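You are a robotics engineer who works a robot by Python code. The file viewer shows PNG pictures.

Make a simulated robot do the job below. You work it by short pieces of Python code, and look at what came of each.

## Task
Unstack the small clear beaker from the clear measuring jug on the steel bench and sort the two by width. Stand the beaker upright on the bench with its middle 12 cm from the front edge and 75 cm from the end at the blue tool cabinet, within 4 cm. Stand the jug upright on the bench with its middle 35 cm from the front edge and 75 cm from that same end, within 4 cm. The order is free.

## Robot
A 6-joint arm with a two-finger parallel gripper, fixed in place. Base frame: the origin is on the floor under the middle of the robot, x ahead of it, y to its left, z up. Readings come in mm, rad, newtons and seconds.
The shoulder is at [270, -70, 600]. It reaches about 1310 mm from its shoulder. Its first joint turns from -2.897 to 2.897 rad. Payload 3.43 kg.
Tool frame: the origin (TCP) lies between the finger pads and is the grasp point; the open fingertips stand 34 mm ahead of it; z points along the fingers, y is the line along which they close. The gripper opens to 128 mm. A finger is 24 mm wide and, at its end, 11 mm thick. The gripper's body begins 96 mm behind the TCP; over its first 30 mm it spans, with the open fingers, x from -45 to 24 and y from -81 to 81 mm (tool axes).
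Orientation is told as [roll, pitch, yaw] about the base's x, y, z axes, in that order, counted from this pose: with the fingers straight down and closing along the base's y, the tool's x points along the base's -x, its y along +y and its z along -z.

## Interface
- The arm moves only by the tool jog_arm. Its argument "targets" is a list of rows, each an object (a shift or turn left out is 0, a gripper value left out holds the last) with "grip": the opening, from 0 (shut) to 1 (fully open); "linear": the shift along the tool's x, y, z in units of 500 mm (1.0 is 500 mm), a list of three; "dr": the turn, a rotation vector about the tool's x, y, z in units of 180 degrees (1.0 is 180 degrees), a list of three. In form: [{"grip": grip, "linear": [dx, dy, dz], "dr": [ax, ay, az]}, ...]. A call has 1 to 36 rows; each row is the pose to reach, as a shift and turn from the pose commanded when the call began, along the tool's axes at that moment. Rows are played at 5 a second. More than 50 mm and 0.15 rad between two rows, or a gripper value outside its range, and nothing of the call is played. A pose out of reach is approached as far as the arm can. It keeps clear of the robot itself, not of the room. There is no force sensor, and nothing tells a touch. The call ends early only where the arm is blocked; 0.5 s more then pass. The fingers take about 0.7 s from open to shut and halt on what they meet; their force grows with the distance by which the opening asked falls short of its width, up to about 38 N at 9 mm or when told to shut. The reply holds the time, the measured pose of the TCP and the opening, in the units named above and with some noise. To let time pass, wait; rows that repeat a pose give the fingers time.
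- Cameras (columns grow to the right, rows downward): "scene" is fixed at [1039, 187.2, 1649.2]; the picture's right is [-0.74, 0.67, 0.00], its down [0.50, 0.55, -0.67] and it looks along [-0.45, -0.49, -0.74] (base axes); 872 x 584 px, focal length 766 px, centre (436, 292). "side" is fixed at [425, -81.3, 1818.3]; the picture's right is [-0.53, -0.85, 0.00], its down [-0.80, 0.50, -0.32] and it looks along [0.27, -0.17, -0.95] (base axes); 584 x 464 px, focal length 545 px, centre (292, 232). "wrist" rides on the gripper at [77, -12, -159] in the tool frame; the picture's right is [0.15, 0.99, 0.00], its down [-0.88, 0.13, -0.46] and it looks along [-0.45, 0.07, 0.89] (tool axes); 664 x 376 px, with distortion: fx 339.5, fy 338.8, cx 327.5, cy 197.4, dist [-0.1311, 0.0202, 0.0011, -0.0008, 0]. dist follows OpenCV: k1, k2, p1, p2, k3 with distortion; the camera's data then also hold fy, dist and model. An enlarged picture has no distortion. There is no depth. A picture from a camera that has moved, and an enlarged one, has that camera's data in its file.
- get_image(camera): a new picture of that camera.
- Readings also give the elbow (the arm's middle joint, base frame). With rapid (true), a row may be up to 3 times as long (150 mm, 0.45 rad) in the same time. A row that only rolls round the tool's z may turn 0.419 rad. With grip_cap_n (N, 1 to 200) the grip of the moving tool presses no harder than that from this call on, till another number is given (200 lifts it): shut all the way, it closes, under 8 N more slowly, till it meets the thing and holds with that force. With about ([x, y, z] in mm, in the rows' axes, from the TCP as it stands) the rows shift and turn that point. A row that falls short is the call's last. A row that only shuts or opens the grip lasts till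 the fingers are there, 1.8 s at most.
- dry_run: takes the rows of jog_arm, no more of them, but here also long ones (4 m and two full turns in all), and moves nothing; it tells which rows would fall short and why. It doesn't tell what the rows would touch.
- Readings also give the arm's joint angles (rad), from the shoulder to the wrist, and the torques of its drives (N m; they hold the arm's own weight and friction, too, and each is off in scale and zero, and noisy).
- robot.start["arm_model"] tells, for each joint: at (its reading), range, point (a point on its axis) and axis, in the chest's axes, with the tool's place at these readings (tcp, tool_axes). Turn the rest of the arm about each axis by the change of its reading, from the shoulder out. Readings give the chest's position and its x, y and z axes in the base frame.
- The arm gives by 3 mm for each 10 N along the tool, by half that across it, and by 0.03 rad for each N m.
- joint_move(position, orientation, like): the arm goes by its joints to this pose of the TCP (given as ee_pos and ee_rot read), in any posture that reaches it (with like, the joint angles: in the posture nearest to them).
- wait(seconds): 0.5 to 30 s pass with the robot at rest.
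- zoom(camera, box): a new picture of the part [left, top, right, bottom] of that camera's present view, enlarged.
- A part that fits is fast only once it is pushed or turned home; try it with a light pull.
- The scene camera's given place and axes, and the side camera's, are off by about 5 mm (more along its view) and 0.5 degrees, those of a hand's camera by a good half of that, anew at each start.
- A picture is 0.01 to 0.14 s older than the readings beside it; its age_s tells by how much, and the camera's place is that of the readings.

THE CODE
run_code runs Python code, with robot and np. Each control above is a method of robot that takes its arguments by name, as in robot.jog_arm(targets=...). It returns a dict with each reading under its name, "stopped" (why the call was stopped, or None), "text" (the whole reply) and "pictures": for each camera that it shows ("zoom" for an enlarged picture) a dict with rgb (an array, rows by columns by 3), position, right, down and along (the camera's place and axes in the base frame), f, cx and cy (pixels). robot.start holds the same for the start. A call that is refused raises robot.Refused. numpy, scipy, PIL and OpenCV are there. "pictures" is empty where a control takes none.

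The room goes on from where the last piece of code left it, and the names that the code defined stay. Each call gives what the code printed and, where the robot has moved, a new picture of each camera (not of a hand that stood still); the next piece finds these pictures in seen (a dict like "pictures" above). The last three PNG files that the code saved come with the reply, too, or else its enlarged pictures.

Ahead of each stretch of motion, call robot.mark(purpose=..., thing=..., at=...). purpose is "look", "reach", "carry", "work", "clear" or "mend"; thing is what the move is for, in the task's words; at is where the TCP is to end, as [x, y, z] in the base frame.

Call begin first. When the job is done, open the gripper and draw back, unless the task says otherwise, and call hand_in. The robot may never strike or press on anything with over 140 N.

Request:
begin()

```text
The code runs in /workdir/runs/start0.
clock: 0.0
ee_pos: [680.3, 43.9, 1078.8]
ee_rot: [0.001, 0.002, 0.002]
grip_width: 128.0
joint angles: [-0.272, -0.148, 0.0, 1.478, 0.0, 1.81, 0.272]
joint torques: [0.4, -7.97, 0.77, -11.78, -0.11, 0.29, -0.06]
elbow: [233.5, -81.3, 1172.2]
chest position: [270.8, -1.0, 598.2]
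chest axes: [[1.0, -0.0002, -0.0013], [0.0002, 1.0, 0.0005], [0.0013, -0.0005, 1.0]]
at 0 s; pictures: scene, wrist, side
```

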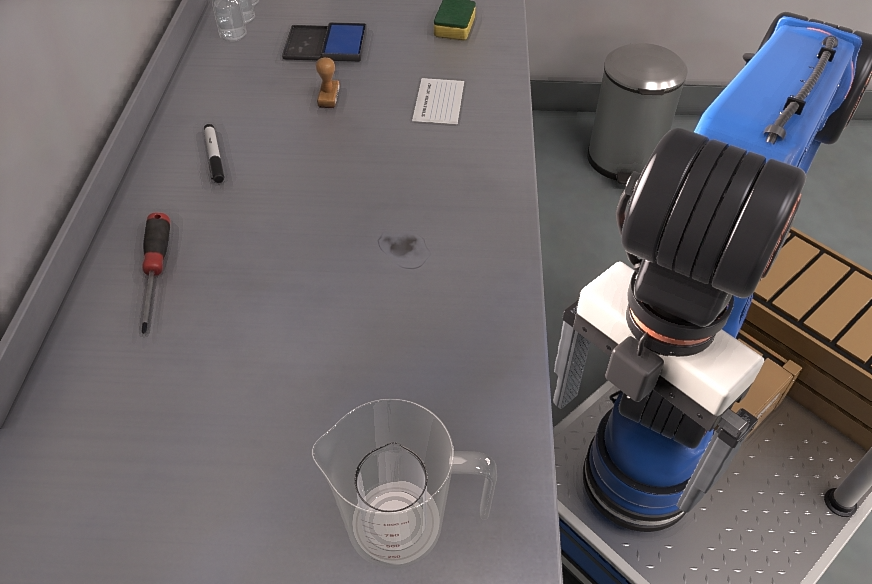

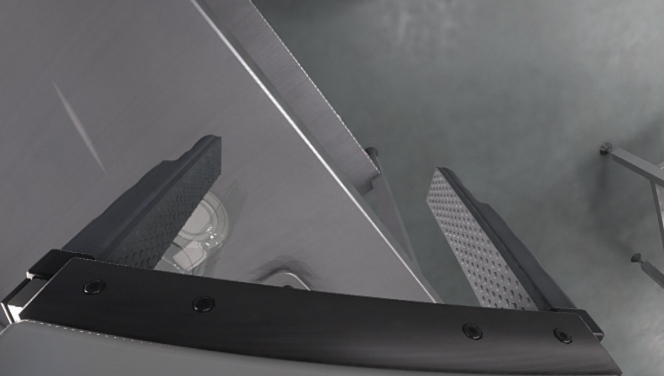

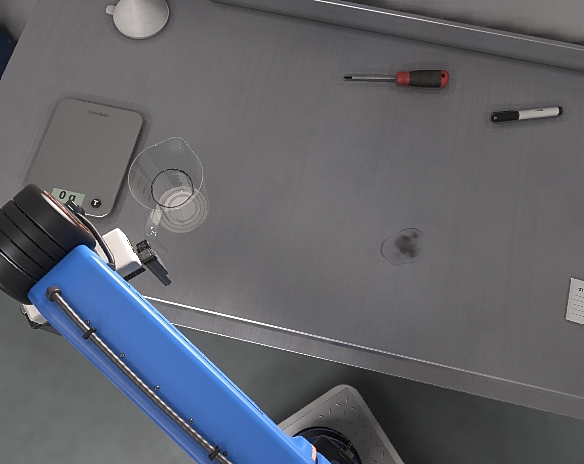

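```python
print(robot.start.keys())
for k,v in robot.start['pictures'].items():
    print(k,{a:(b if a!='rgb' else b.shape) for a,b in v.items()})
print(robot.start['arm_model'])
print(robot.start['text'])
from PIL import Image
z1=robot.zoom(camera='scene',box=[290,380,520,580])
z2=robot.zoom(camera='side',box=[100,120,240,260])
z3=robot.zoom(camera='side',box=[0,0,160,160])
for z in (z1,z2,z3):
    print({a:(b if a!='rgb' else b.shape) for a,b in z['pictures']['zoom'].items()})
```

```text
dict_keys(['stopped', 'text', 'clock', 'ee_pos', 'ee_rot', 'grip_width', 'joint angles', 'joint torques', 'elbow', 'chest position', 'chest axes', 'pictures', 'arm_model'])
scene {'position': array([1039. ,  187.2, 1649.2]), 'right': array([-0.7383,  0.6745,  0.    ]), 'down': array([ 0.5015,  0.549 , -0.6687]), 'along': array([-0.451 , -0.4937, -0.7436]), 'f': 765.9, 'cx': 436.0, 'cy': 292.0, 'age_s': 0.1, 'rgb': (584, 872, 3)}
wrist {'position': array([ 601.7,   30.9, 1239.3]), 'right': array([-0.1462,  0.9893,  0.0016]), 'down': array([0.8818, 0.1297, 0.4534]), 'along': array([ 0.4483,  0.0677, -0.8913]), 'f': 339.5, 'cx': 327.5, 'cy': 197.4, 'fy': 338.8, 'dist': array([-0.1311,  0.0202,  0.0011, -0.0008,  0.    ]), 'model': 'radial', 'age_s': 0.071, 'rgb': (376, 664, 3)}
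side {'position': array([ 425. ,  -81.3, 1818.3]), 'right': array([-0.5313, -0.8472,  0.    ]), 'down': array([-0.8026,  0.5034, -0.3201]), 'along': array([ 0.2712, -0.1701, -0.9474]), 'f': 544.9, 'cx': 292.0, 'cy': 232.0, 'age_s': 0.095, 'rgb': (464, 584, 3)}
{'at': [-0.27297, -0.14765, 0.0, 1.47847, 0.0, 1.81043, 0.27297], 'range': [[-2.86234, 2.86234], [-1.46608, 2.05949], [0.0, 0.0], [0.03491, 2.56563], [-2.86234, 2.86234], [-2.00713, 2.00713], [-3.00197, 3.00197]], 'point': [[-0.6, -69.8, -163.4], [-0.8, -69.7, 1.6], [-25.4, -76.4, 171.4], [-39.9, -80.1, 574.3], [95.7, -42.1, 655.2], [405.7, 44.8, 734.4], [405.8, 44.8, 664.4]], 'axis': [[0.0013, -0.0005, -1.0], [-0.2695, 0.963, -0.0009], [0.0, 0.0, 0.0], [-0.2695, 0.963, -0.0009], [0.9351, 0.2619, 0.2388], [-0.2695, 0.963, -0.0009], [0.0018, -0.0004, -1.0]], 'slides': [False, False, False, False, False, False, False], 'tcp': [406.2, 44.7, 483.4], 'tool_axes': [[-1.0, 0.0001, -0.0018], [0.0001, 1.0, -0.0004], [0.0018, -0.0004, -1.0]]}
clock: 0.0
ee_pos: [680.3, 43.9, 1078.8]
ee_rot: [0.001, 0.002, 0.002]
grip_width: 128.0
joint angles: [-0.272, -0.148, 0.0, 1.478, 0.0, 1.81, 0.272]
joint torques: [0.4, -7.97, 0.77, -11.78, -0.11, 0.29, -0.06]
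elbow: [233.5, -81.3, 1172.2]
chest position: [270.8, -1.0, 598.2]
chest axes: [[1.0, -0.0002, -0.0013], [0.0002, 1.0, 0.0005], [0.0013, -0.0005, 1.0]]
{'position': array([1039. ,  187.2, 1649.2]), 'right': array([-0.7383,  0.6745,  0.    ]), 'down': array([ 0.5015,  0.549 , -0.6687]), 'along': array([-0.451 , -0.4937, -0.7436]), 'f': 2236.6, 'cx': 526.5, 'cy': -257.0, 'age_s': 0.1, 'rgb': (584, 872, 3)}
{'position': array([ 425. ,  -81.3, 1818.3]), 'right': array([-0.5313, -0.8472,  0.    ]), 'down': array([-0.8026,  0.5034, -0.3201]), 'along': array([ 0.2712, -0.1701, -0.9474]), 'f': 1805.9, 'cx': 696.3, 'cy': 371.2, 'age_s': 0.095, 'rgb': (464, 584, 3)}
{'position': array([ 425. ,  -81.3, 1818.3]), 'right': array([-0.5313, -0.8472,  0.    ]), 'down': array([-0.8026,  0.5034, -0.3201]), 'along': array([ 0.2712, -0.1701, -0.9474]), 'f': 1580.2, 'cx': 846.8, 'cy': 672.8, 'age_s': 0.095, 'rgb': (464, 584, 3)}
at 0 s; pictures: 002_zoom.png, 003_zoom.png, 004_zoom.png
```

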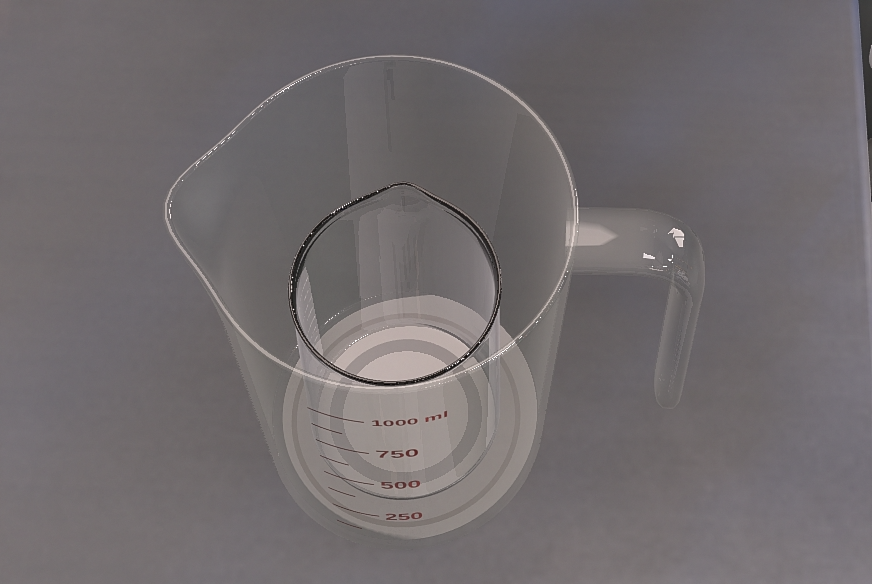

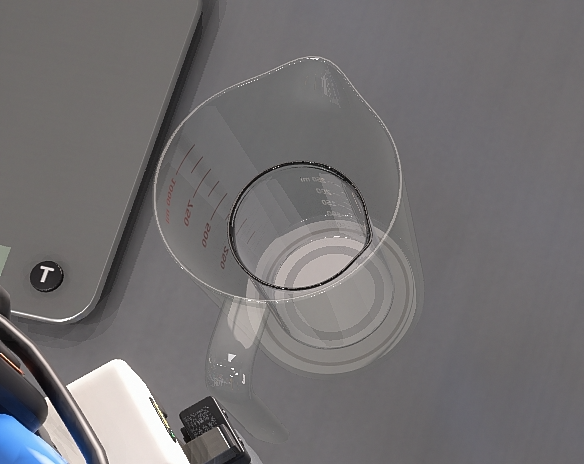

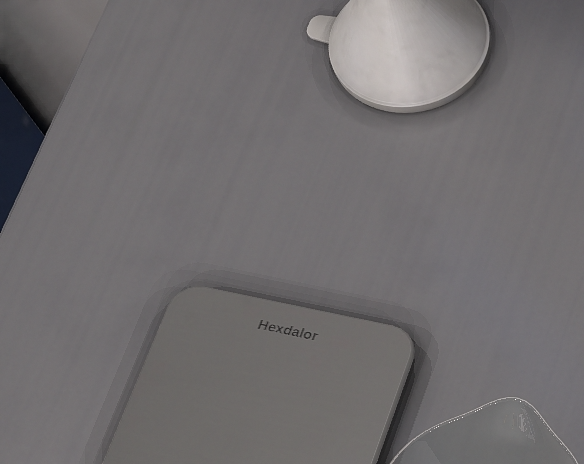

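```python
S=robot.start['pictures']
def ray(c,u,v):
    if 'dist' in c and c.get('dist') is not None and np.any(c['dist']):
        import cv2
        K=np.array([[c['f'],0,c['cx']],[0,c['fy'],c['cy']],[0,0,1]])
        x,y=cv2.undistortPoints(np.array([[[u,v]]],float),K,np.array(c['dist']))[0,0]
    else:
        x,y=(u-c['cx'])/c['f'],(v-c['cy'])/c['f']
    d=np.array(c['right'])*x+np.array(c['down'])*y+np.array(c['along'])
    return np.array(c['position'],float),d/np.linalg.norm(d)
def onz(c,u,v,z):
    o,d=ray(c,u,v); return o+d*(z-o[2])/d[2]
def tri(*rs):
    A=np.zeros((3,3));b=np.zeros(3)
    for o,d in rs:
        M=np.eye(3)-np.outer(d,d);A+=M;b+=M@o
    p=np.linalg.solve(A,b)
    return p,[np.linalg.norm(np.cross(p-o,d)) for o,d in rs]
def proj(c,P):
    P=np.atleast_2d(P)-c['position']
    x=P@c['right']/(P@c['along']);y=P@c['down']/(P@c['along'])
    if 'dist' in c and np.any(c['dist']):
        k1,k2,p1,p2,k3=c['dist'];r2=x*x+y*y;g=1+k1*r2+k2*r2*r2
        x,y=x*g+2*p1*x*y+p2*(r2+2*x*x),y*g+p1*(r2+2*y*y)+2*p2*x*y
        return np.c_[x*c['f']+c['cx'],y*c['fy']+c['cy']]
    return np.c_[x*c['f']+c['cx'],y*c['f']+c['cy']]
np.set_printoptions(precision=1,suppress=True)
for n,a,b in [('sd tip',(144,333),(344,77.5)),('stain',(402,245),(405,243)),('marker cap',(219,181),(491,118)),('card corner',(413,122),(570,278)),('card c2',(459,124),(566,320))]:
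    print(n,tri(ray(S['scene'],*a),ray(S['side'],*b)))
za=robot.zoom(camera='scene',box=[370,50,516,148])['pictures']['zoom']
zb=robot.zoom(camera='side',box=[487,260,584,337])['pictures']['zoom']
zc=robot.zoom(camera='side',box=[140,260,340,420])['pictures']['zoom']
```

```text
sd tip (array([ 902.7, -501.1,  905.3]), [np.float64(0.24452275761028983), np.float64(0.24452275760993014)])
stain (array([ 563.7, -402.6,  905.5]), [np.float64(0.14490068677805734), np.float64(0.1449006867779333)])
marker cap (array([ 678.8, -686.5,  908.9]), [np.float64(1.0202476053102012), np.float64(1.0202476053102645)])
card corner (array([ 362. , -608.2,  903.3]), [np.float64(1.161304946353788), np.float64(1.1613049463540308)])
card c2 (array([ 310.4, -553.6,  903.5]), [np.float64(0.9206089759996486), np.float64(0.9206089759994085)])
at 0 s; pictures: 005_zoom.png, 006_zoom.png, 007_zoom.png
```

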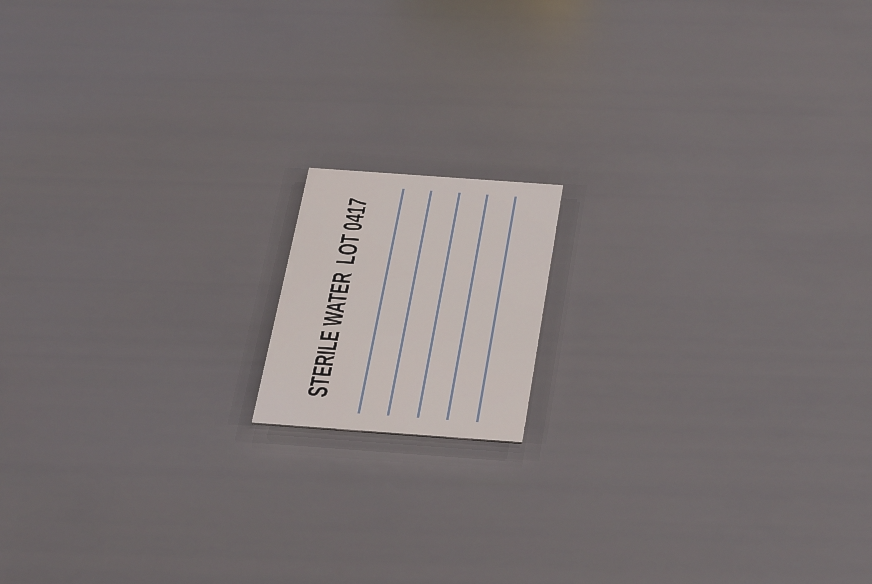

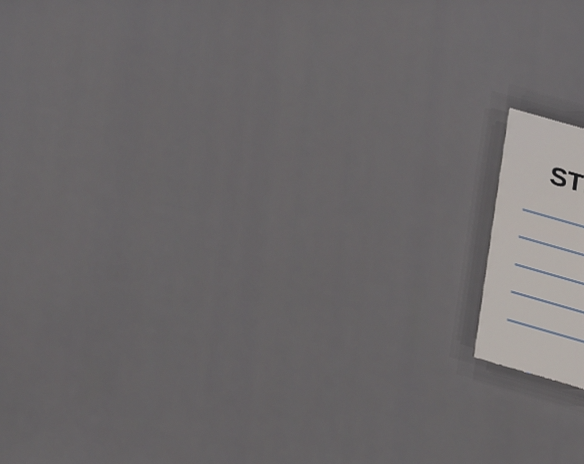

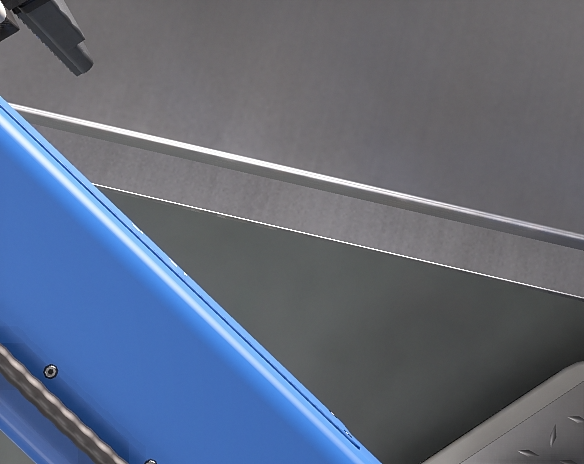

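```python
print(tri(ray(za,252,423),ray(zb,510,108)),tri(ray(za,522,442),ray(zb,475,357)))
ZB=902
print('front scene')
for p in [(526,5),(535,150),(544,300),(553,450),(561,580)]: print(onz(S['scene'],*p,ZB))
print('front side')
for p in [(20,108),(300,173),(580,240)]: print(onz(zc,*p,ZB))
print('front wrist')
for p in [(196,3),(320,158),(436,300)]: print(onz(S['wrist'],*p,ZB))
z3c=z3['pictures']['zoom']
print('end')
for p in [(110,0),(46,133),(0,235)]: print(onz(z3c,*p,ZB))
z1c=z1['pictures']['zoom'];z2c=z2['pictures']['zoom']
print('jug spout',tri(ray(z1c,166,207),ray(z2c,316,57)))
print('beaker spout',tri(ray(z1c,403,183),ray(z2c,371,243)))
zd=robot.zoom(camera='side',box=[0,0,80,100])['pictures']['zoom']
ze=robot.zoom(camera='side',box=[120,128,230,248])['pictures']['zoom']
zf=robot.zoom(camera='scene',box=[300,390,510,570])['pictures']['zoom']
```

```text
(array([ 360.7, -611.5,  902.7]), [np.float64(1.492114096751674), np.float64(1.4921140967519388)]) (array([ 311.5, -555.4,  902.4]), [np.float64(1.47737692320425), np.float64(1.4773769232040082)])
front scene
[ -60.8 -752.7  902. ]
[ 267.9 -425.8  902. ]
[ 491.6 -203.9  902. ]
[648.8 -47.9 902. ]
[751.5  54.2 902. ]
front side
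[719.9  27.3 902. ]
[599.4 -92.8 902. ]
[ 481.  -209.2  902. ]
front wrist
[592.  -90.7 902. ]
[726.3  41.9 902. ]
[904.9 225.5 902. ]
end
[1397.3  -69.3  902. ]
[1315.7   14.1  902. ]
[1255.5   72.8  902. ]
jug spout (array([ 881.5, -150.5, 1039.5]), [np.float64(0.08015012509591672), np.float64(0.08015012509579185)])
beaker spout (array([ 804.5, -129.7,  991.5]), [np.float64(0.9391556830772976), np.float64(0.9391556830770623)])
at 0 s; pictures: 008_zoom.png, 009_zoom.png, 010_zoom.png
```

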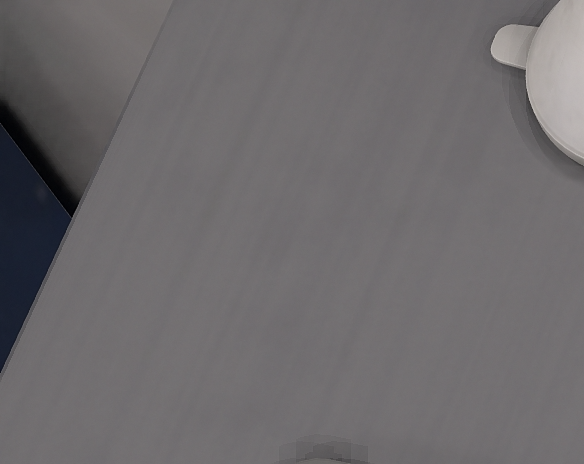

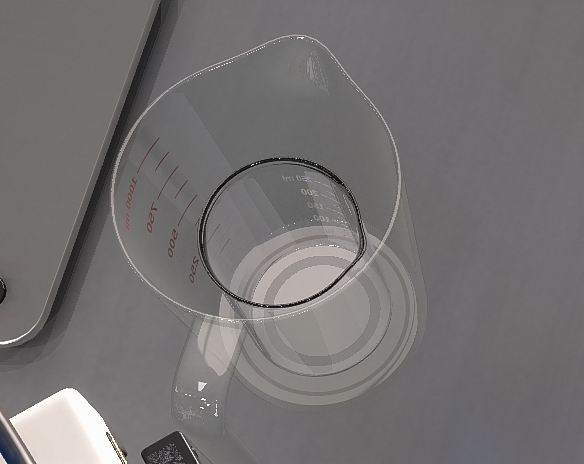

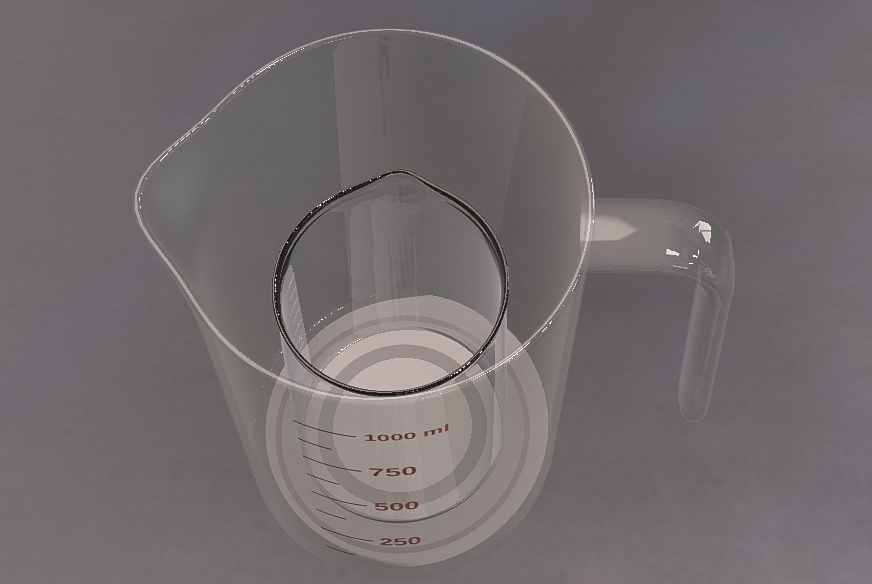

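```python
from scipy.optimize import least_squares
def fitc(obs,x0,fixz=None):
    def res(p):
        z=p[2] if fixz is None else fixz
        return [np.linalg.norm(onz(c,u,v,z)[:2]-p[:2])-p[3] for c,pts in obs for u,v in pts]
    r=least_squares(res,x0);return r.x,np.round(r.fun,1)
jug=fitc([(zf,[(385,30),(300,47),(480,50),(550,100),(588,170),(594,215),(580,280),(540,340),(470,386),(390,398),(300,385),(240,350)]),
 (ze,[(112,195),(120,150),(150,107),(125,255),(160,297),(220,319),(280,317),(340,290),(385,238),(400,180),(388,130)])],[830,-100,1040,60])
print('jug rim',jug)
bk=fitc([(zf,[(275,300),(285,252),(315,211),(470,215),(500,255),(507,295),(495,340),(450,381),(390,394),(330,380),(290,343)]),
 (ze,[(201,237),(212,200),(240,171),(283,158),(325,169),(353,197),(213,276),(240,299),(275,306),(310,298)])],[830,-100,990,37])
print('beaker rim',bk)
jb=fitc([(zf,[(400,294),(266,430),(548,425),(470,312),(530,370),(510,513),(400,565),(300,518)]),
 (ze,[(416,310),(325,226),(380,243),(390,376),(325,397),(270,375)])],[830,-100,905,50])
print('jug base',jb)
bb=fitc([(zf,[(400,521),(340,505),(470,490),(400,329),(340,345)]),
 (ze,[(320,376),(280,362),(365,356),(390,305),(320,245)])],[830,-100,905,35])
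print('beaker base',bb)
print('handle',tri(ray(zf,705,232),ray(ze,203,405)), tri(ray(zf,595,232),ray(ze,220,325)))
print('handle end',tri(ray(z1c,668,405),ray(z2c,275,438)))
```

```text
jug rim (array([ 831.3, -102.4, 1038.1,   58.1]), array([ 0.2,  0.8, -0.9, -0.9, -0.5, -0.1,  0.4,  1. ,  1. , -0.8, -0.8,
       -0.9, -0.4,  0.6,  0.2, -0. ,  0.7, -0.2, -0.2,  0. ,  0.1,  0.5,
        0.2]))
beaker rim (array([ 831.7, -102.9,  991.3,   33.9]), array([-0.1, -0.3,  0.5, -1. , -0.4,  0.2,  1.1,  0.7, -0.4, -0.6, -0.5,
       -0.3, -0.3,  0.4,  0.6,  0.1,  0.3, -0.2,  0.2,  0. , -0.2]))
jug base (array([ 830.5, -103.9,  898.7,   43.9]), array([ 1.8,  0.3,  2.1,  0.1,  0.3,  1.2,  2.2,  0.4, -1.2, -0.5, -1.8,
        1.5, -1.6, -4.8]))
beaker base (array([ 831.4, -103.8,  901.6,   32.5]), array([ 0.2,  0.6, -0.8, -0.3,  1.4,  1.3, -0.3, -0.4, -0.9, -0.8]))
handle (array([ 765.6,  -41.2, 1024.6]), [np.float64(0.3514466943007172), np.float64(0.3514466943008554)]) (array([ 790.2,  -61.8, 1027.9]), [np.float64(0.714546972995237), np.float64(0.7145469729952244)])
handle end (array([767.9, -37.5, 917.7]), [np.float64(0.545210034103667), np.float64(0.5452100341036973)])
at 0 s; pictures: none, as the robot has not moved
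```

```python
f1=robot.zoom(camera='scene',box=[520,290,640,420])['pictures']['zoom']
f2=robot.zoom(camera='scene',box=[650,390,790,530])['pictures']['zoom']
f3=robot.zoom(camera='side',box=[100,220,190,300])['pictures']['zoom']
```

```text
at 0 s; pictures: 011_zoom.png, 012_zoom.png, 013_zoom.png
```

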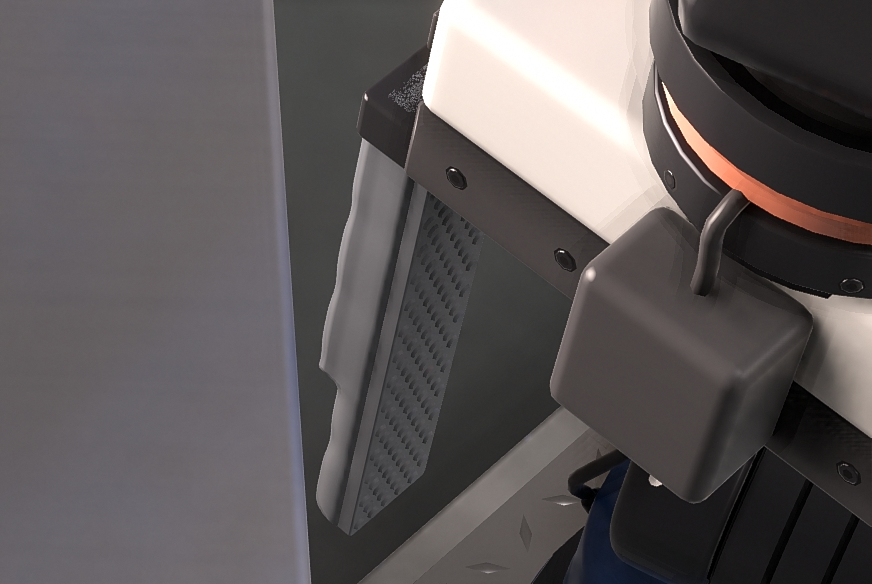

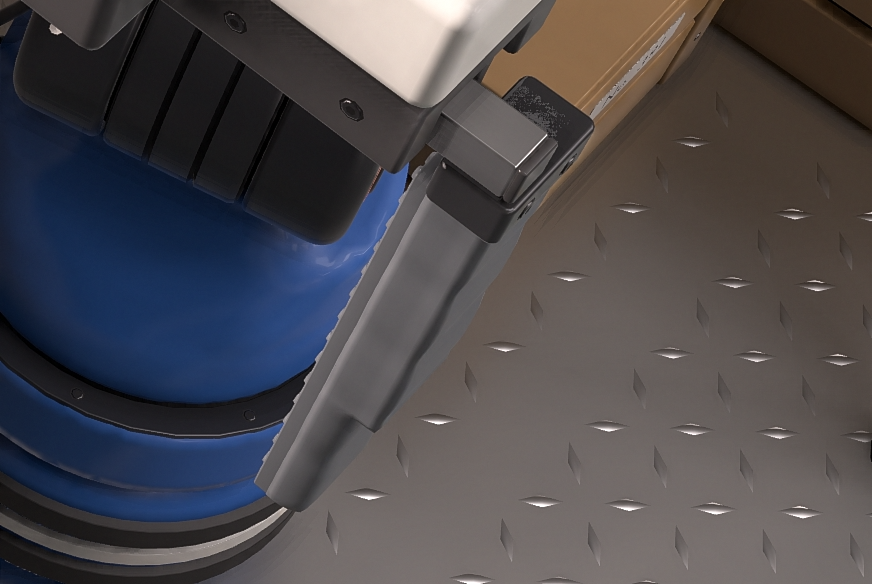

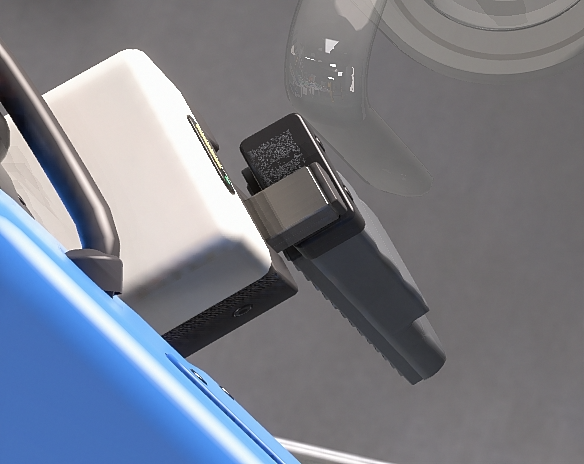

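```python
f4=robot.zoom(camera='wrist',box=[0,110,300,330])['pictures']['zoom']
f5=robot.zoom(camera='wrist',box=[400,140,664,350])['pictures']['zoom']
```

```text
at 0 s; pictures: 014_zoom.png, 015_zoom.png
```

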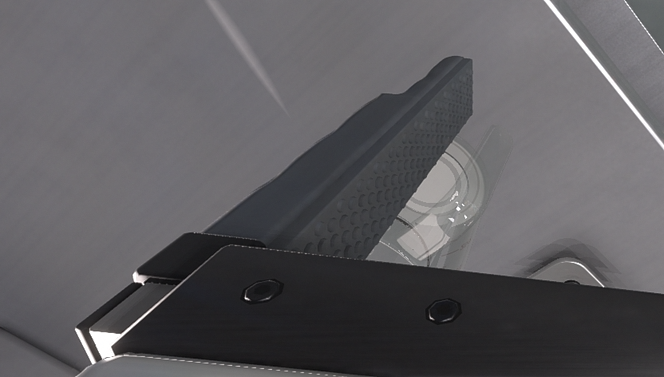

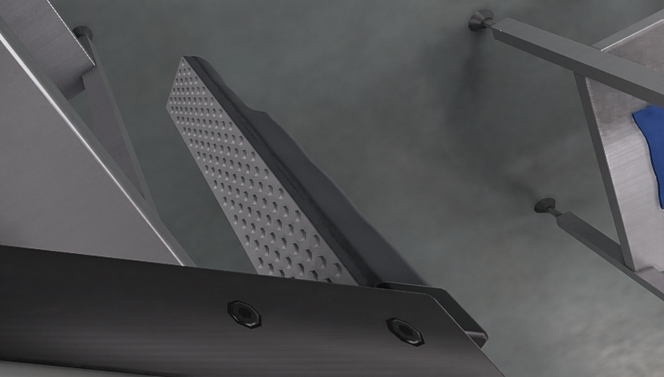

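```python
def onx(c,u,v,x):
    o,d=ray(c,u,v); return o+d*(x-o[0])/d[0]
T=np.array([680.3,43.9,1078.8])
print('f1 (y-), plane x+12')
for p in [(352,535),(337,525),(318,510),(330,440),(337,388),(321,366),(336,275),(352,205),(362,140),(428,192),(360,135),(363,98)]:
    print(p,onx(f1,*p,T[0]+12)-T, onx(f1,*p,T[0]+8)-T)
print('f2')
for p in [(255,482),(270,497),(298,511),(355,420),(374,432),(415,365),(450,300),(487,243),(428,195),(497,243)]:
    print(p,onx(f2,*p,T[0]+12)-T)
print('f3 plane x-12')
for p in [(412,384),(437,372),(411,325),(428,312),(363,235),(295,262)]:
    print(p,onx(f3,*p,T[0]-12)-T)
print('f4')
for p in [(472,60),(445,57),(405,93),(383,94),(300,155),(205,232),(290,248)]:
    print(p,onx(f4,*p,T[0]+12)-T,onx(f4,*p,T[0]-12)-T)
print('f5')
for p in [(183,56),(200,57),(250,110),(266,112),(335,188),(425,285),(357,283),(166,106)]:
    print(p,onx(f5,*p,T[0]+12)-T,onx(f5,*p,T[0]-12)-T)
```

```text
f1 (y-), plane x+12
(352, 535) [ 12.  -66.4 -21.9] [  8.  -68.8 -28.7]
(337, 525) [ 12.  -70.3 -22.6] [  8.  -72.8 -29.5]
(318, 510) [ 12.  -75.4 -22.9] [  8.  -78.  -29.7]
(330, 440) [ 12.  -76.    1.5] [  8.  -78.5  -5. ]
(337, 388) [ 12.  -76.8  18.4] [  8.  -79.3  12.1]
(321, 366) [ 12.  -81.4  21.1] [  8.  -83.9  14.7]
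(336, 275) [ 12.  -81.9  49.7] [  8.  -84.5  43.7]
(352, 205) [ 12.  -81.4  71.5] [  8.  -84.   65.7]
(362, 140) [ 12.  -82.   89.8] [  8.  -84.6  84.3]
(428, 192) [ 12.  -66.2  89.2] [  8.  -68.6  83.7]
(360, 135) [ 12.  -82.6  90.7] [  8.  -85.2  85.2]
(363, 98) [ 12.  -83.4 100.3] [  8.  -86.1  94.9]
f2
(255, 482) [ 12.   61.1 -23.3]
(270, 497) [ 12.   64.9 -24.1]
(298, 511) [ 12.   70.8 -21.3]
(355, 420) [12.  72.1 18.4]
(374, 432) [12.  76.  19.2]
(415, 365) [12.  76.6 45.8]
(450, 300) [12.  76.5 69. ]
(487, 243) [12.  77.2 89.3]
(428, 195) [12.  65.2 90.2]
(497, 243) [12.  78.6 91.1]
f3 plane x-12
(412, 384) [-12.  -66.1 -18. ]
(437, 372) [-12.  -72.6 -19.9]
(411, 325) [-12.  -75.6  21.2]
(428, 312) [-12.  -80.5  23.1]
(363, 235) [-12.  -80.8  89. ]
(295, 262) [-12.  -66.4  95.3]
f4
(472, 60) [  12.  -86. -102.] [-12.  -66.6 -32.4]
(445, 57) [  12.  -100.  -100.7] [-12.  -77.  -31.5]
(405, 93) [ 12.  -99.5 -45.8] [-12.  -76.6   8.8]
(383, 94) [  12.  -107.1  -41.6] [-12.  -82.2  11.9]
(300, 155) [  12.  -109.    15.7] [-12.  -83.6  54.1]
(205, 232) [  12.  -108.3   57.6] [-12.  -83.1  84.9]
(290, 248) [ 12.  -86.2  60. ] [-12.  -66.8  86.6]
f5
(183, 56) [  12.    94.2 -102.6] [-12.   65.8 -32.9]
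(200, 57) [  12.   104.7 -104.9] [-12.   73.5 -34.6]
(250, 110) [ 12.  107.  -42.2] [-12.   75.2  11.5]
(266, 112) [ 12.  114.6 -42.4] [-12.   80.8  11.4]
(335, 188) [ 12.  113.9  14.5] [-12.   80.3  53.2]
(425, 285) [ 12.  113.9  58.6] [-12.   80.3  85.6]
(357, 283) [12.  92.8 60.8] [-12.   64.8  87.2]
(166, 106) [ 12.   66.  -34.6] [-12.   45.1  17.1]
at 0 s; pictures: none, as the robot has not moved
```

```python
import cv2
def enh(c,name,lo=None,hi=None,draw=None,scale=1):
    a=c['rgb'].astype(float)
    g=a.mean(2)
    if lo is None: lo,hi=np.percentile(g,2),np.percentile(g,93)
    a=np.clip((a-lo)/(hi-lo),0,1)*255
    a=np.ascontiguousarray(a.astype(np.uint8))
    if scale!=1: a=cv2.resize(a,None,fx=scale,fy=scale,interpolation=cv2.INTER_CUBIC)
    if draw:
        for P,col in draw:
            for u,v in proj(c,P): cv2.circle(a,(int(round((u+.5)*scale-.5)),int(round((v+.5)*scale-.5))),1,col,-1)
    Image.fromarray(a).save(name)
def circ(c,r,z,n=60):
    t=np.linspace(0,2*np.pi,n,endpoint=False);return np.c_[c[0]+r*np.cos(t),c[1]+r*np.sin(t),np.full(n,z)]
g1=robot.zoom(camera='scene',box=[305,425,451,571])['pictures']['zoom']
enh(g1,'a.png',scale=1.5)
enh(ze,'b.png',scale=2)
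```

```text
at 0 s; pictures: a.png, b.png
```

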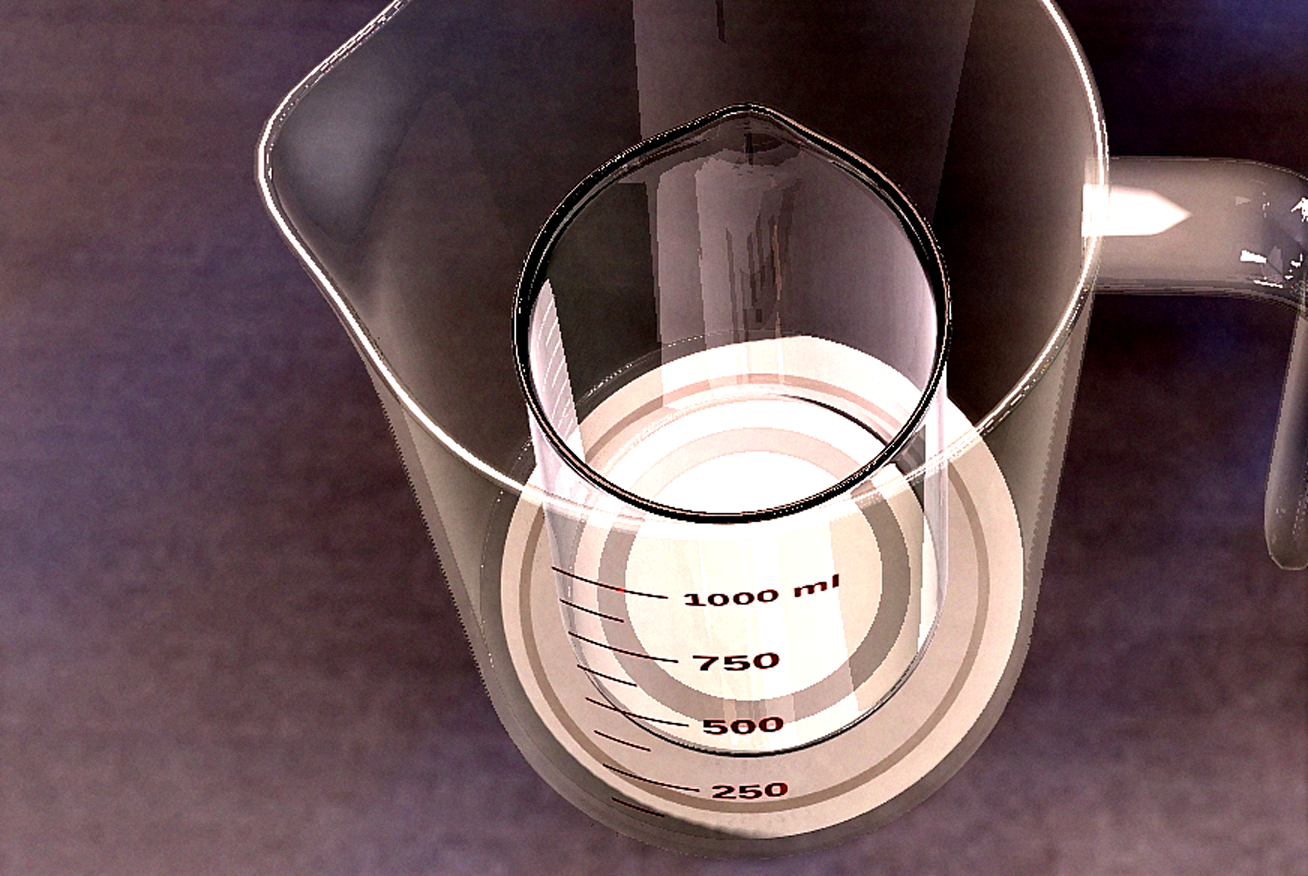

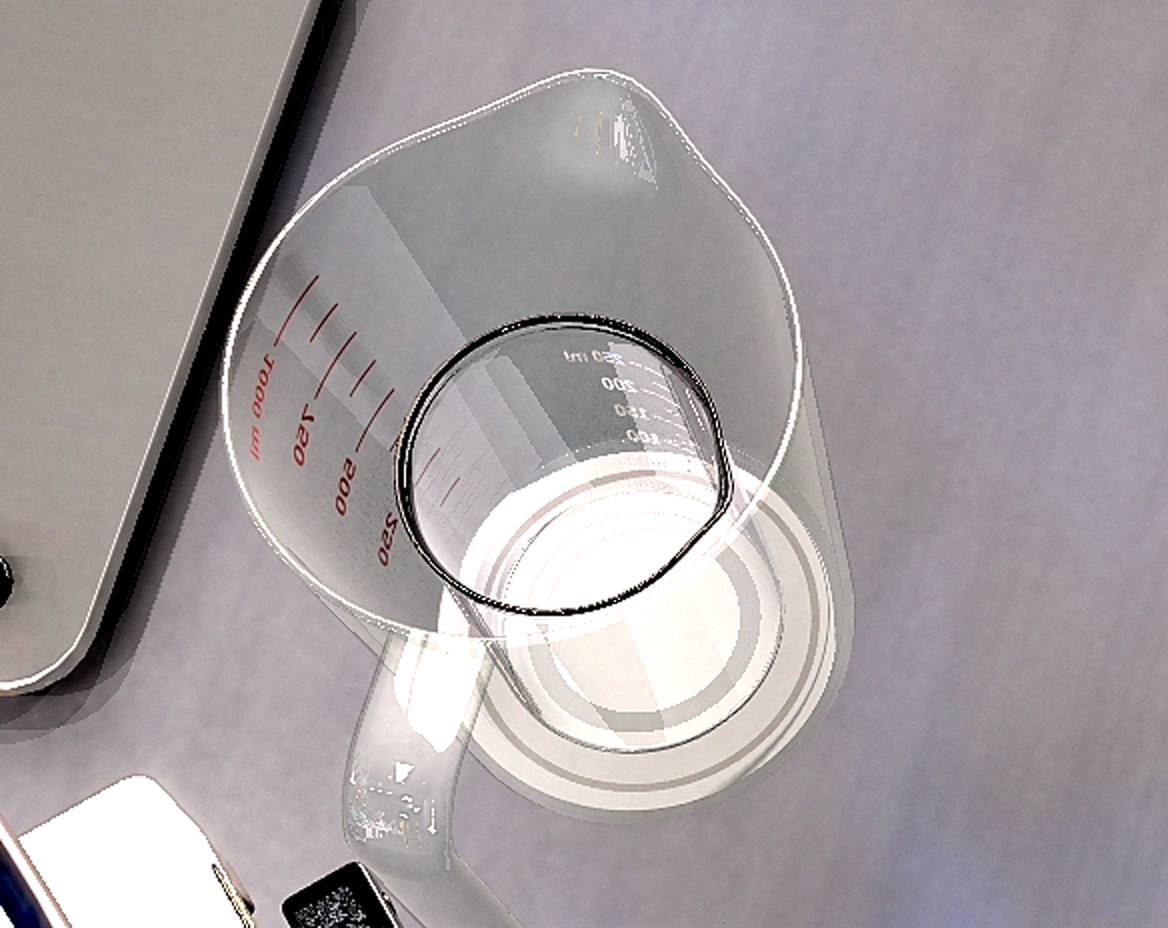

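```python
C=np.array([831.4,-102.9])
def sil(c,u,v,C=C):
    o,d=ray(c,u,v);t=((C-o[:2])@d[:2])/(d[:2]@d[:2]);p=o+t*d
    return round(float(np.linalg.norm(p[:2]-C)),1),round(float(p[2]))
print('jug L',[sil(g1,u/1.5,v/1.5) for u,v in [(368,372),(403,460),(445,580),(484,685)]])
print('jug R',[sil(g1,u/1.5,v/1.5) for u,v in [(1093,300),(1070,430),(1048,550),(1030,650)]])
print('bk L',[sil(g1,u/1.5,v/1.5) for u,v in [(513,340),(528,420),(548,520),(571,640)]])
print('bk R',[sil(g1,u/1.5,v/1.5) for u,v in [(951,320),(946,400),(947,500),(945,590)]])
print('side jug',[sil(ze,u/2,v/2) for u,v in [(806,350),(830,470),(853,590),(320,603),(375,665),(480,775)]])
print('side bk',[sil(ze,u/2,v/2) for u,v in [(445,595),(490,660),(530,715),(740,490),(775,570)]])
from scipy.spatial.transform import Rotation as Ro
R0=np.diag([-1.,1,-1])
def Rof(rpy): return Ro.from_euler('xyz',rpy).as_matrix()@R0
def Ryaw(deg): return Rof([0,0,np.radians(deg)])
cmd={'p':np.array([680.3,43.9,1078.8]),'R':Rof([0,0,0]),'g':1.0}
def rows_from(poses):
    out=[]
    for p,R,g in poses:
        out.append({'grip':float(np.clip(g,0,1)),'linear':(cmd['R'].T@(np.array(p)-cmd['p'])/500).tolist(),
                    'dr':(Ro.from_matrix(cmd['R'].T@R).as_rotvec()/np.pi).tolist()})
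    return out
us=np.array([np.cos(np.radians(-43.8)),np.sin(np.radians(-43.8))])
for p,y in [([*(C+31*us),1100],46.2),([*(C+31*us),997],46.2),([587,-318,997],46.2),([*C,1030],-43.8),([726,-460,1030],-43.8),([*C,1030],136.2)]:
    print(robot.dry_run(targets=rows_from([(p,Ryaw(y),1)]))['text'])
```

```text
jug L [(57.2, 1004), (54.8, 973), (52.0, 928), (49.1, 885)]
jug R [(56.6, 1002), (53.5, 957), (50.2, 913), (47.4, 873)]
bk L [(34.6, 999), (34.3, 972), (33.7, 936), (33.0, 890)]
bk R [(34.3, 990), (33.3, 963), (33.1, 927), (32.5, 893)]
side jug [(57.1, 1005), (52.9, 943), (48.0, 873), (57.7, 1000), (55.9, 959), (50.9, 876)]
side bk [(35.1, 966), (34.5, 924), (33.5, 886), (32.6, 946), (32.8, 897)]
every row is in reach
every row is in reach
every row is in reach
every row is in reach
every row is in reach
every row is in reach
at 0 s; pictures: scene, wrist, side
```

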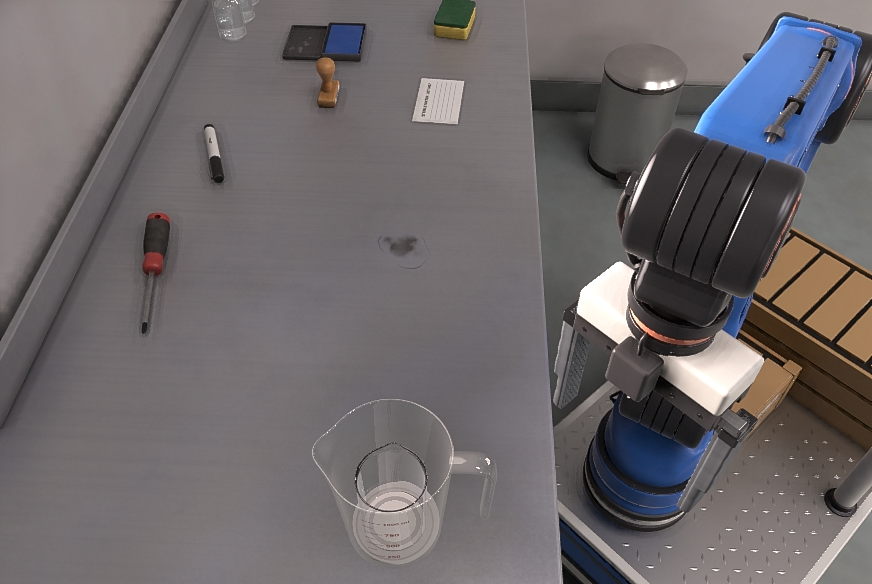

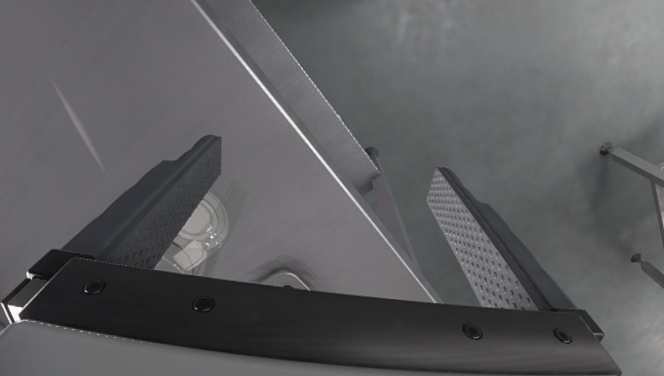

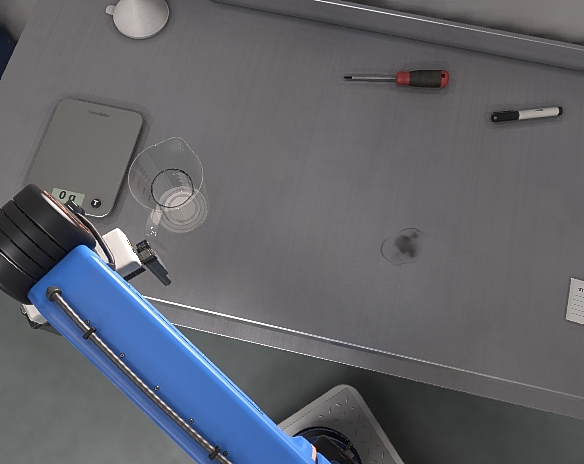

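```python
p,e=tri(ray(f1,425,470),ray(f3,412,384));print(p-T,e,'expected -12,-64,-34')
for c,nm in [(f1,'f1'),(f2,'f2'),(f3,'f3'),(f4,'f4'),(f5,'f5')]:
    print(nm,proj(c,[T+[sx*12,sy*64,-34] for sy in(-1,1) for sx in (1,-1)]).tolist())
# jug features in wrist picture
print(proj(f4,[[765.6,-41.2,1024.6],[767.9,-37.5,917.7]]))
enh(f4,'a.png',draw=[(circ(C,49,902),(255,0,0)),(circ(C,32.5,903),(0,255,0)),(circ(C,58.1,1038),(0,0,255))],scale=2)
```

```text
[-10.8 -66.2 -21.2] [np.float64(0.34834002489850563), np.float64(0.34834002489851146)] expected -12,-64,-34
f1 [[353.4571714054706, 575.0081424533978], [429.7636070649397, 508.8834038857851], [869.3737929148728, 1005.382001997228], [944.5179223977019, 925.7814189104546]]
f2 [[-224.65756971791723, 116.77546454498855], [-153.8020689548698, 55.37433338820426], [254.40465161507439, 516.4056539223293], [324.18087530962725, 442.49132249143923]]
f3 [[373.842158864044, 323.5324640505595], [418.5929225864453, 402.843486382077], [-91.14163504620228, 594.0760304101262], [-49.06775597506112, 677.936587794112]]
f4 [[479.11219604416914, 114.3076216957412], [479.70259292148415, 59.76952268632945], [772.1587332773295, 153.33506698603497], [787.8518863031195, 103.07907715933666]]
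f5 [[-139.41424886423513, 65.92316997823426], [-138.8073365580719, 9.859452984860283], [161.82980671776988, 106.04234698423558], [177.96195114436185, 54.38052447774031]]
[[447.4 221.8]
 [501.3 138.2]]
at 0 s; pictures: a.png
```

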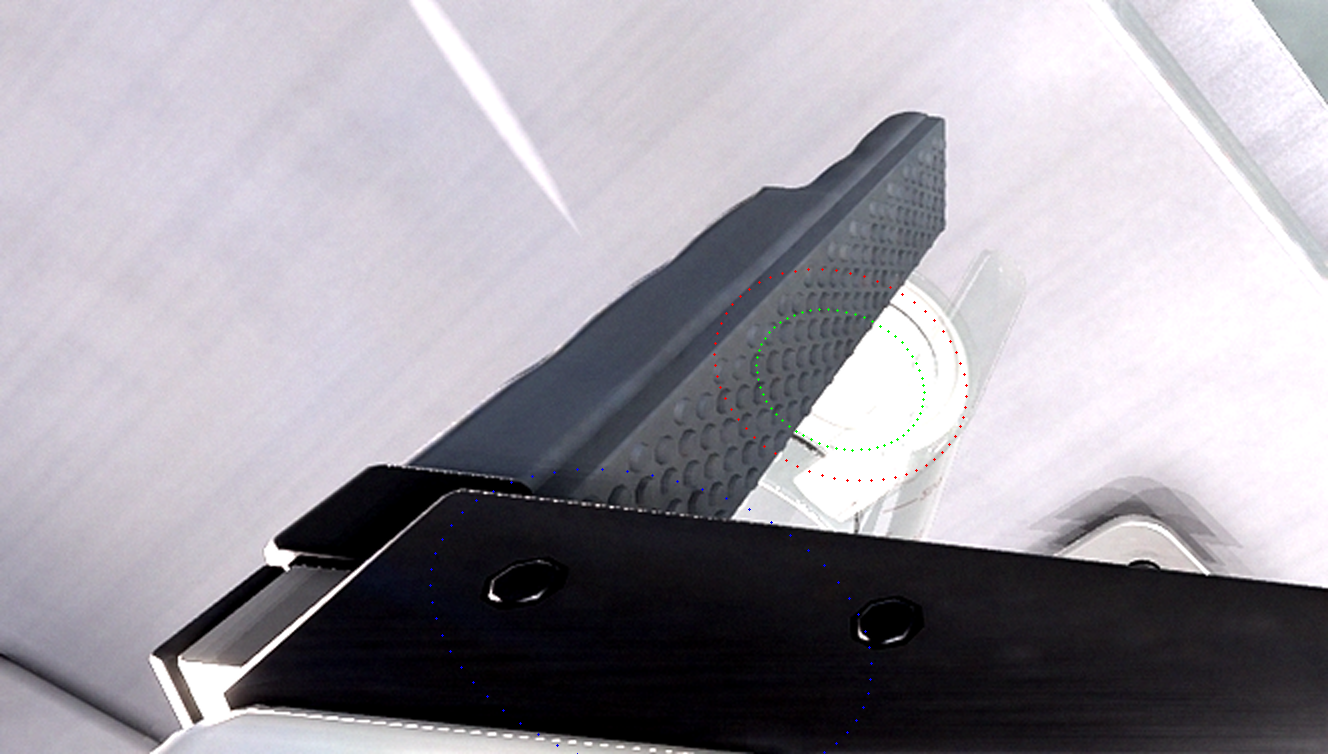

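```python
from scipy.spatial.transform import Slerp
def path(way,step=40,rstep=0.12,ease=True):
    # way: list of (p,R,g); polyline from the commanded pose, resampled with eased ends
    pts=[(cmd['p'],cmd['R'],cmd['g'])]+[(np.array(p,float),R,g) for p,R,g in way]
    L=[max(np.linalg.norm(b[0]-a[0])/step,Ro.from_matrix(a[1].T@b[1]).magnitude()/rstep,1e-6) for a,b in zip(pts,pts[1:])]
    cum=np.r_[0,np.cumsum(L)]
    n=int(np.ceil(cum[-1]))+(2 if ease else 0)
    w=np.ones(n)
    if ease and n>=4: w[0]=w[-1]=0.35;w[1]=w[-2]=0.75
    s=np.cumsum(w)/w.sum()*cum[-1]
    out=[]
    for x in s:
        i=min(np.searchsorted(cum,x-1e-9)-1,len(L)-1);i=max(i,0);t=float(np.clip((x-cum[i])/L[i],0,1))
        a,b=pts[i],pts[i+1]
        R=a[1]@Ro.from_rotvec(Ro.from_matrix(a[1].T@b[1]).as_rotvec()*t).as_matrix()
        out.append((a[0]+(b[0]-a[0])*t,R,a[2]+(b[2]-a[2])*t))
    return out
def play(poses,**kw):
    r=robot.jog_arm(targets=rows_from(poses),**kw)
    cmd['p'],cmd['R'],cmd['g']=np.array(poses[-1][0],float),poses[-1][1],poses[-1][2]
    print(r['text']);print('stopped',r['stopped'],'cmd',cmd['p'])
    return r
Rb=Ryaw(46.2)
H=np.array([*(C+31*us),1085])
robot.mark(purpose='reach',thing='small clear beaker',at=H.tolist())
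mid=(cmd['p']+H)/2;mid[2]=1098
r=play(path([(mid,Ryaw(23),0.5),(H,Rb,14/128)]))
```

```text
clock: 2.8
ee_pos: [852.6, -125.6, 1086.2]
ee_rot: [-0.003, -0.004, 0.803]
grip_width: 14.3
joint angles: [0.093, 0.141, 0.0, 1.147, 0.002, 1.848, -0.895]
joint torques: [-0.12, -18.75, 1.24, -11.34, -0.18, 0.16, -0.03]
elbow: [393.6, -81.9, 1160.3]
joints allow a turn about the tool's z of: [3.84, -2.094]
chest position: [271.0, -1.1, 598.2]
chest axes: [[1.0, -0.0001, -0.0016], [0.0001, 1.0, 0.0008], [0.0016, -0.0008, 1.0]]
stopped None cmd [ 853.8 -124.4 1085. ]
at 3 s; pictures: scene, wrist, side
```

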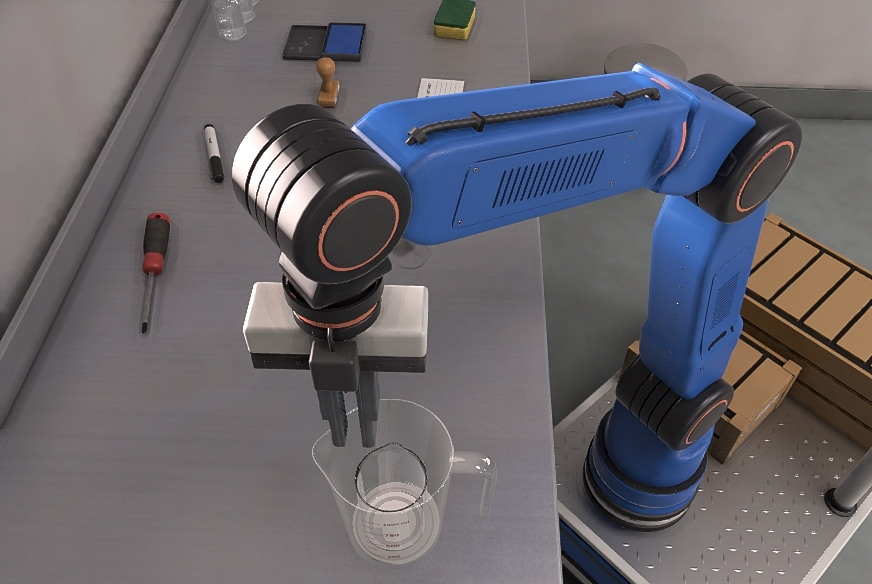

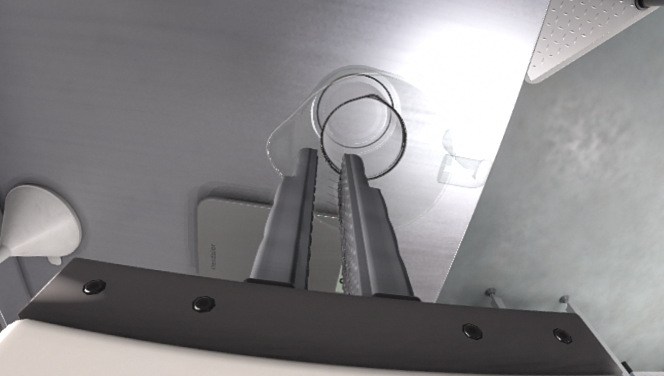

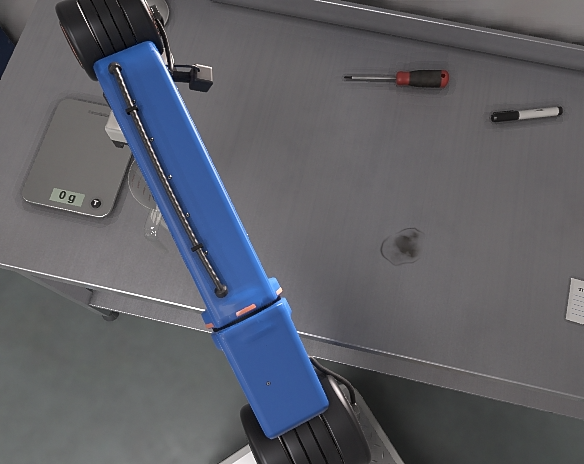

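```python
h1=robot.zoom(camera='scene',box=[300,385,480,530])['pictures']['zoom']
rr=robot.zoom(camera='wrist',box=[255,55,465,235]);h2=rr['pictures']['zoom']
print(rr['text'])
print({a:(b if a!='rgb' else b.shape) for a,b in h2.items()})
enh(h1,'a.png',0,200,scale=1.5);enh(h2,'b.png',30,255,scale=2)
```

```text
2.00 times; it has an f, cx and cy of its own
{'position': array([ 803.3, -187.9, 1245.5]), 'right': array([-0.8,  0.6, -0. ]), 'down': array([0.5, 0.7, 0.5]), 'along': array([ 0.3,  0.4, -0.9]), 'f': 678.4, 'cx': 262.2, 'cy': 299.7, 'age_s': 0.071, 'rgb': (377, 664, 3)}
at 3 s; pictures: a.png, b.png
```

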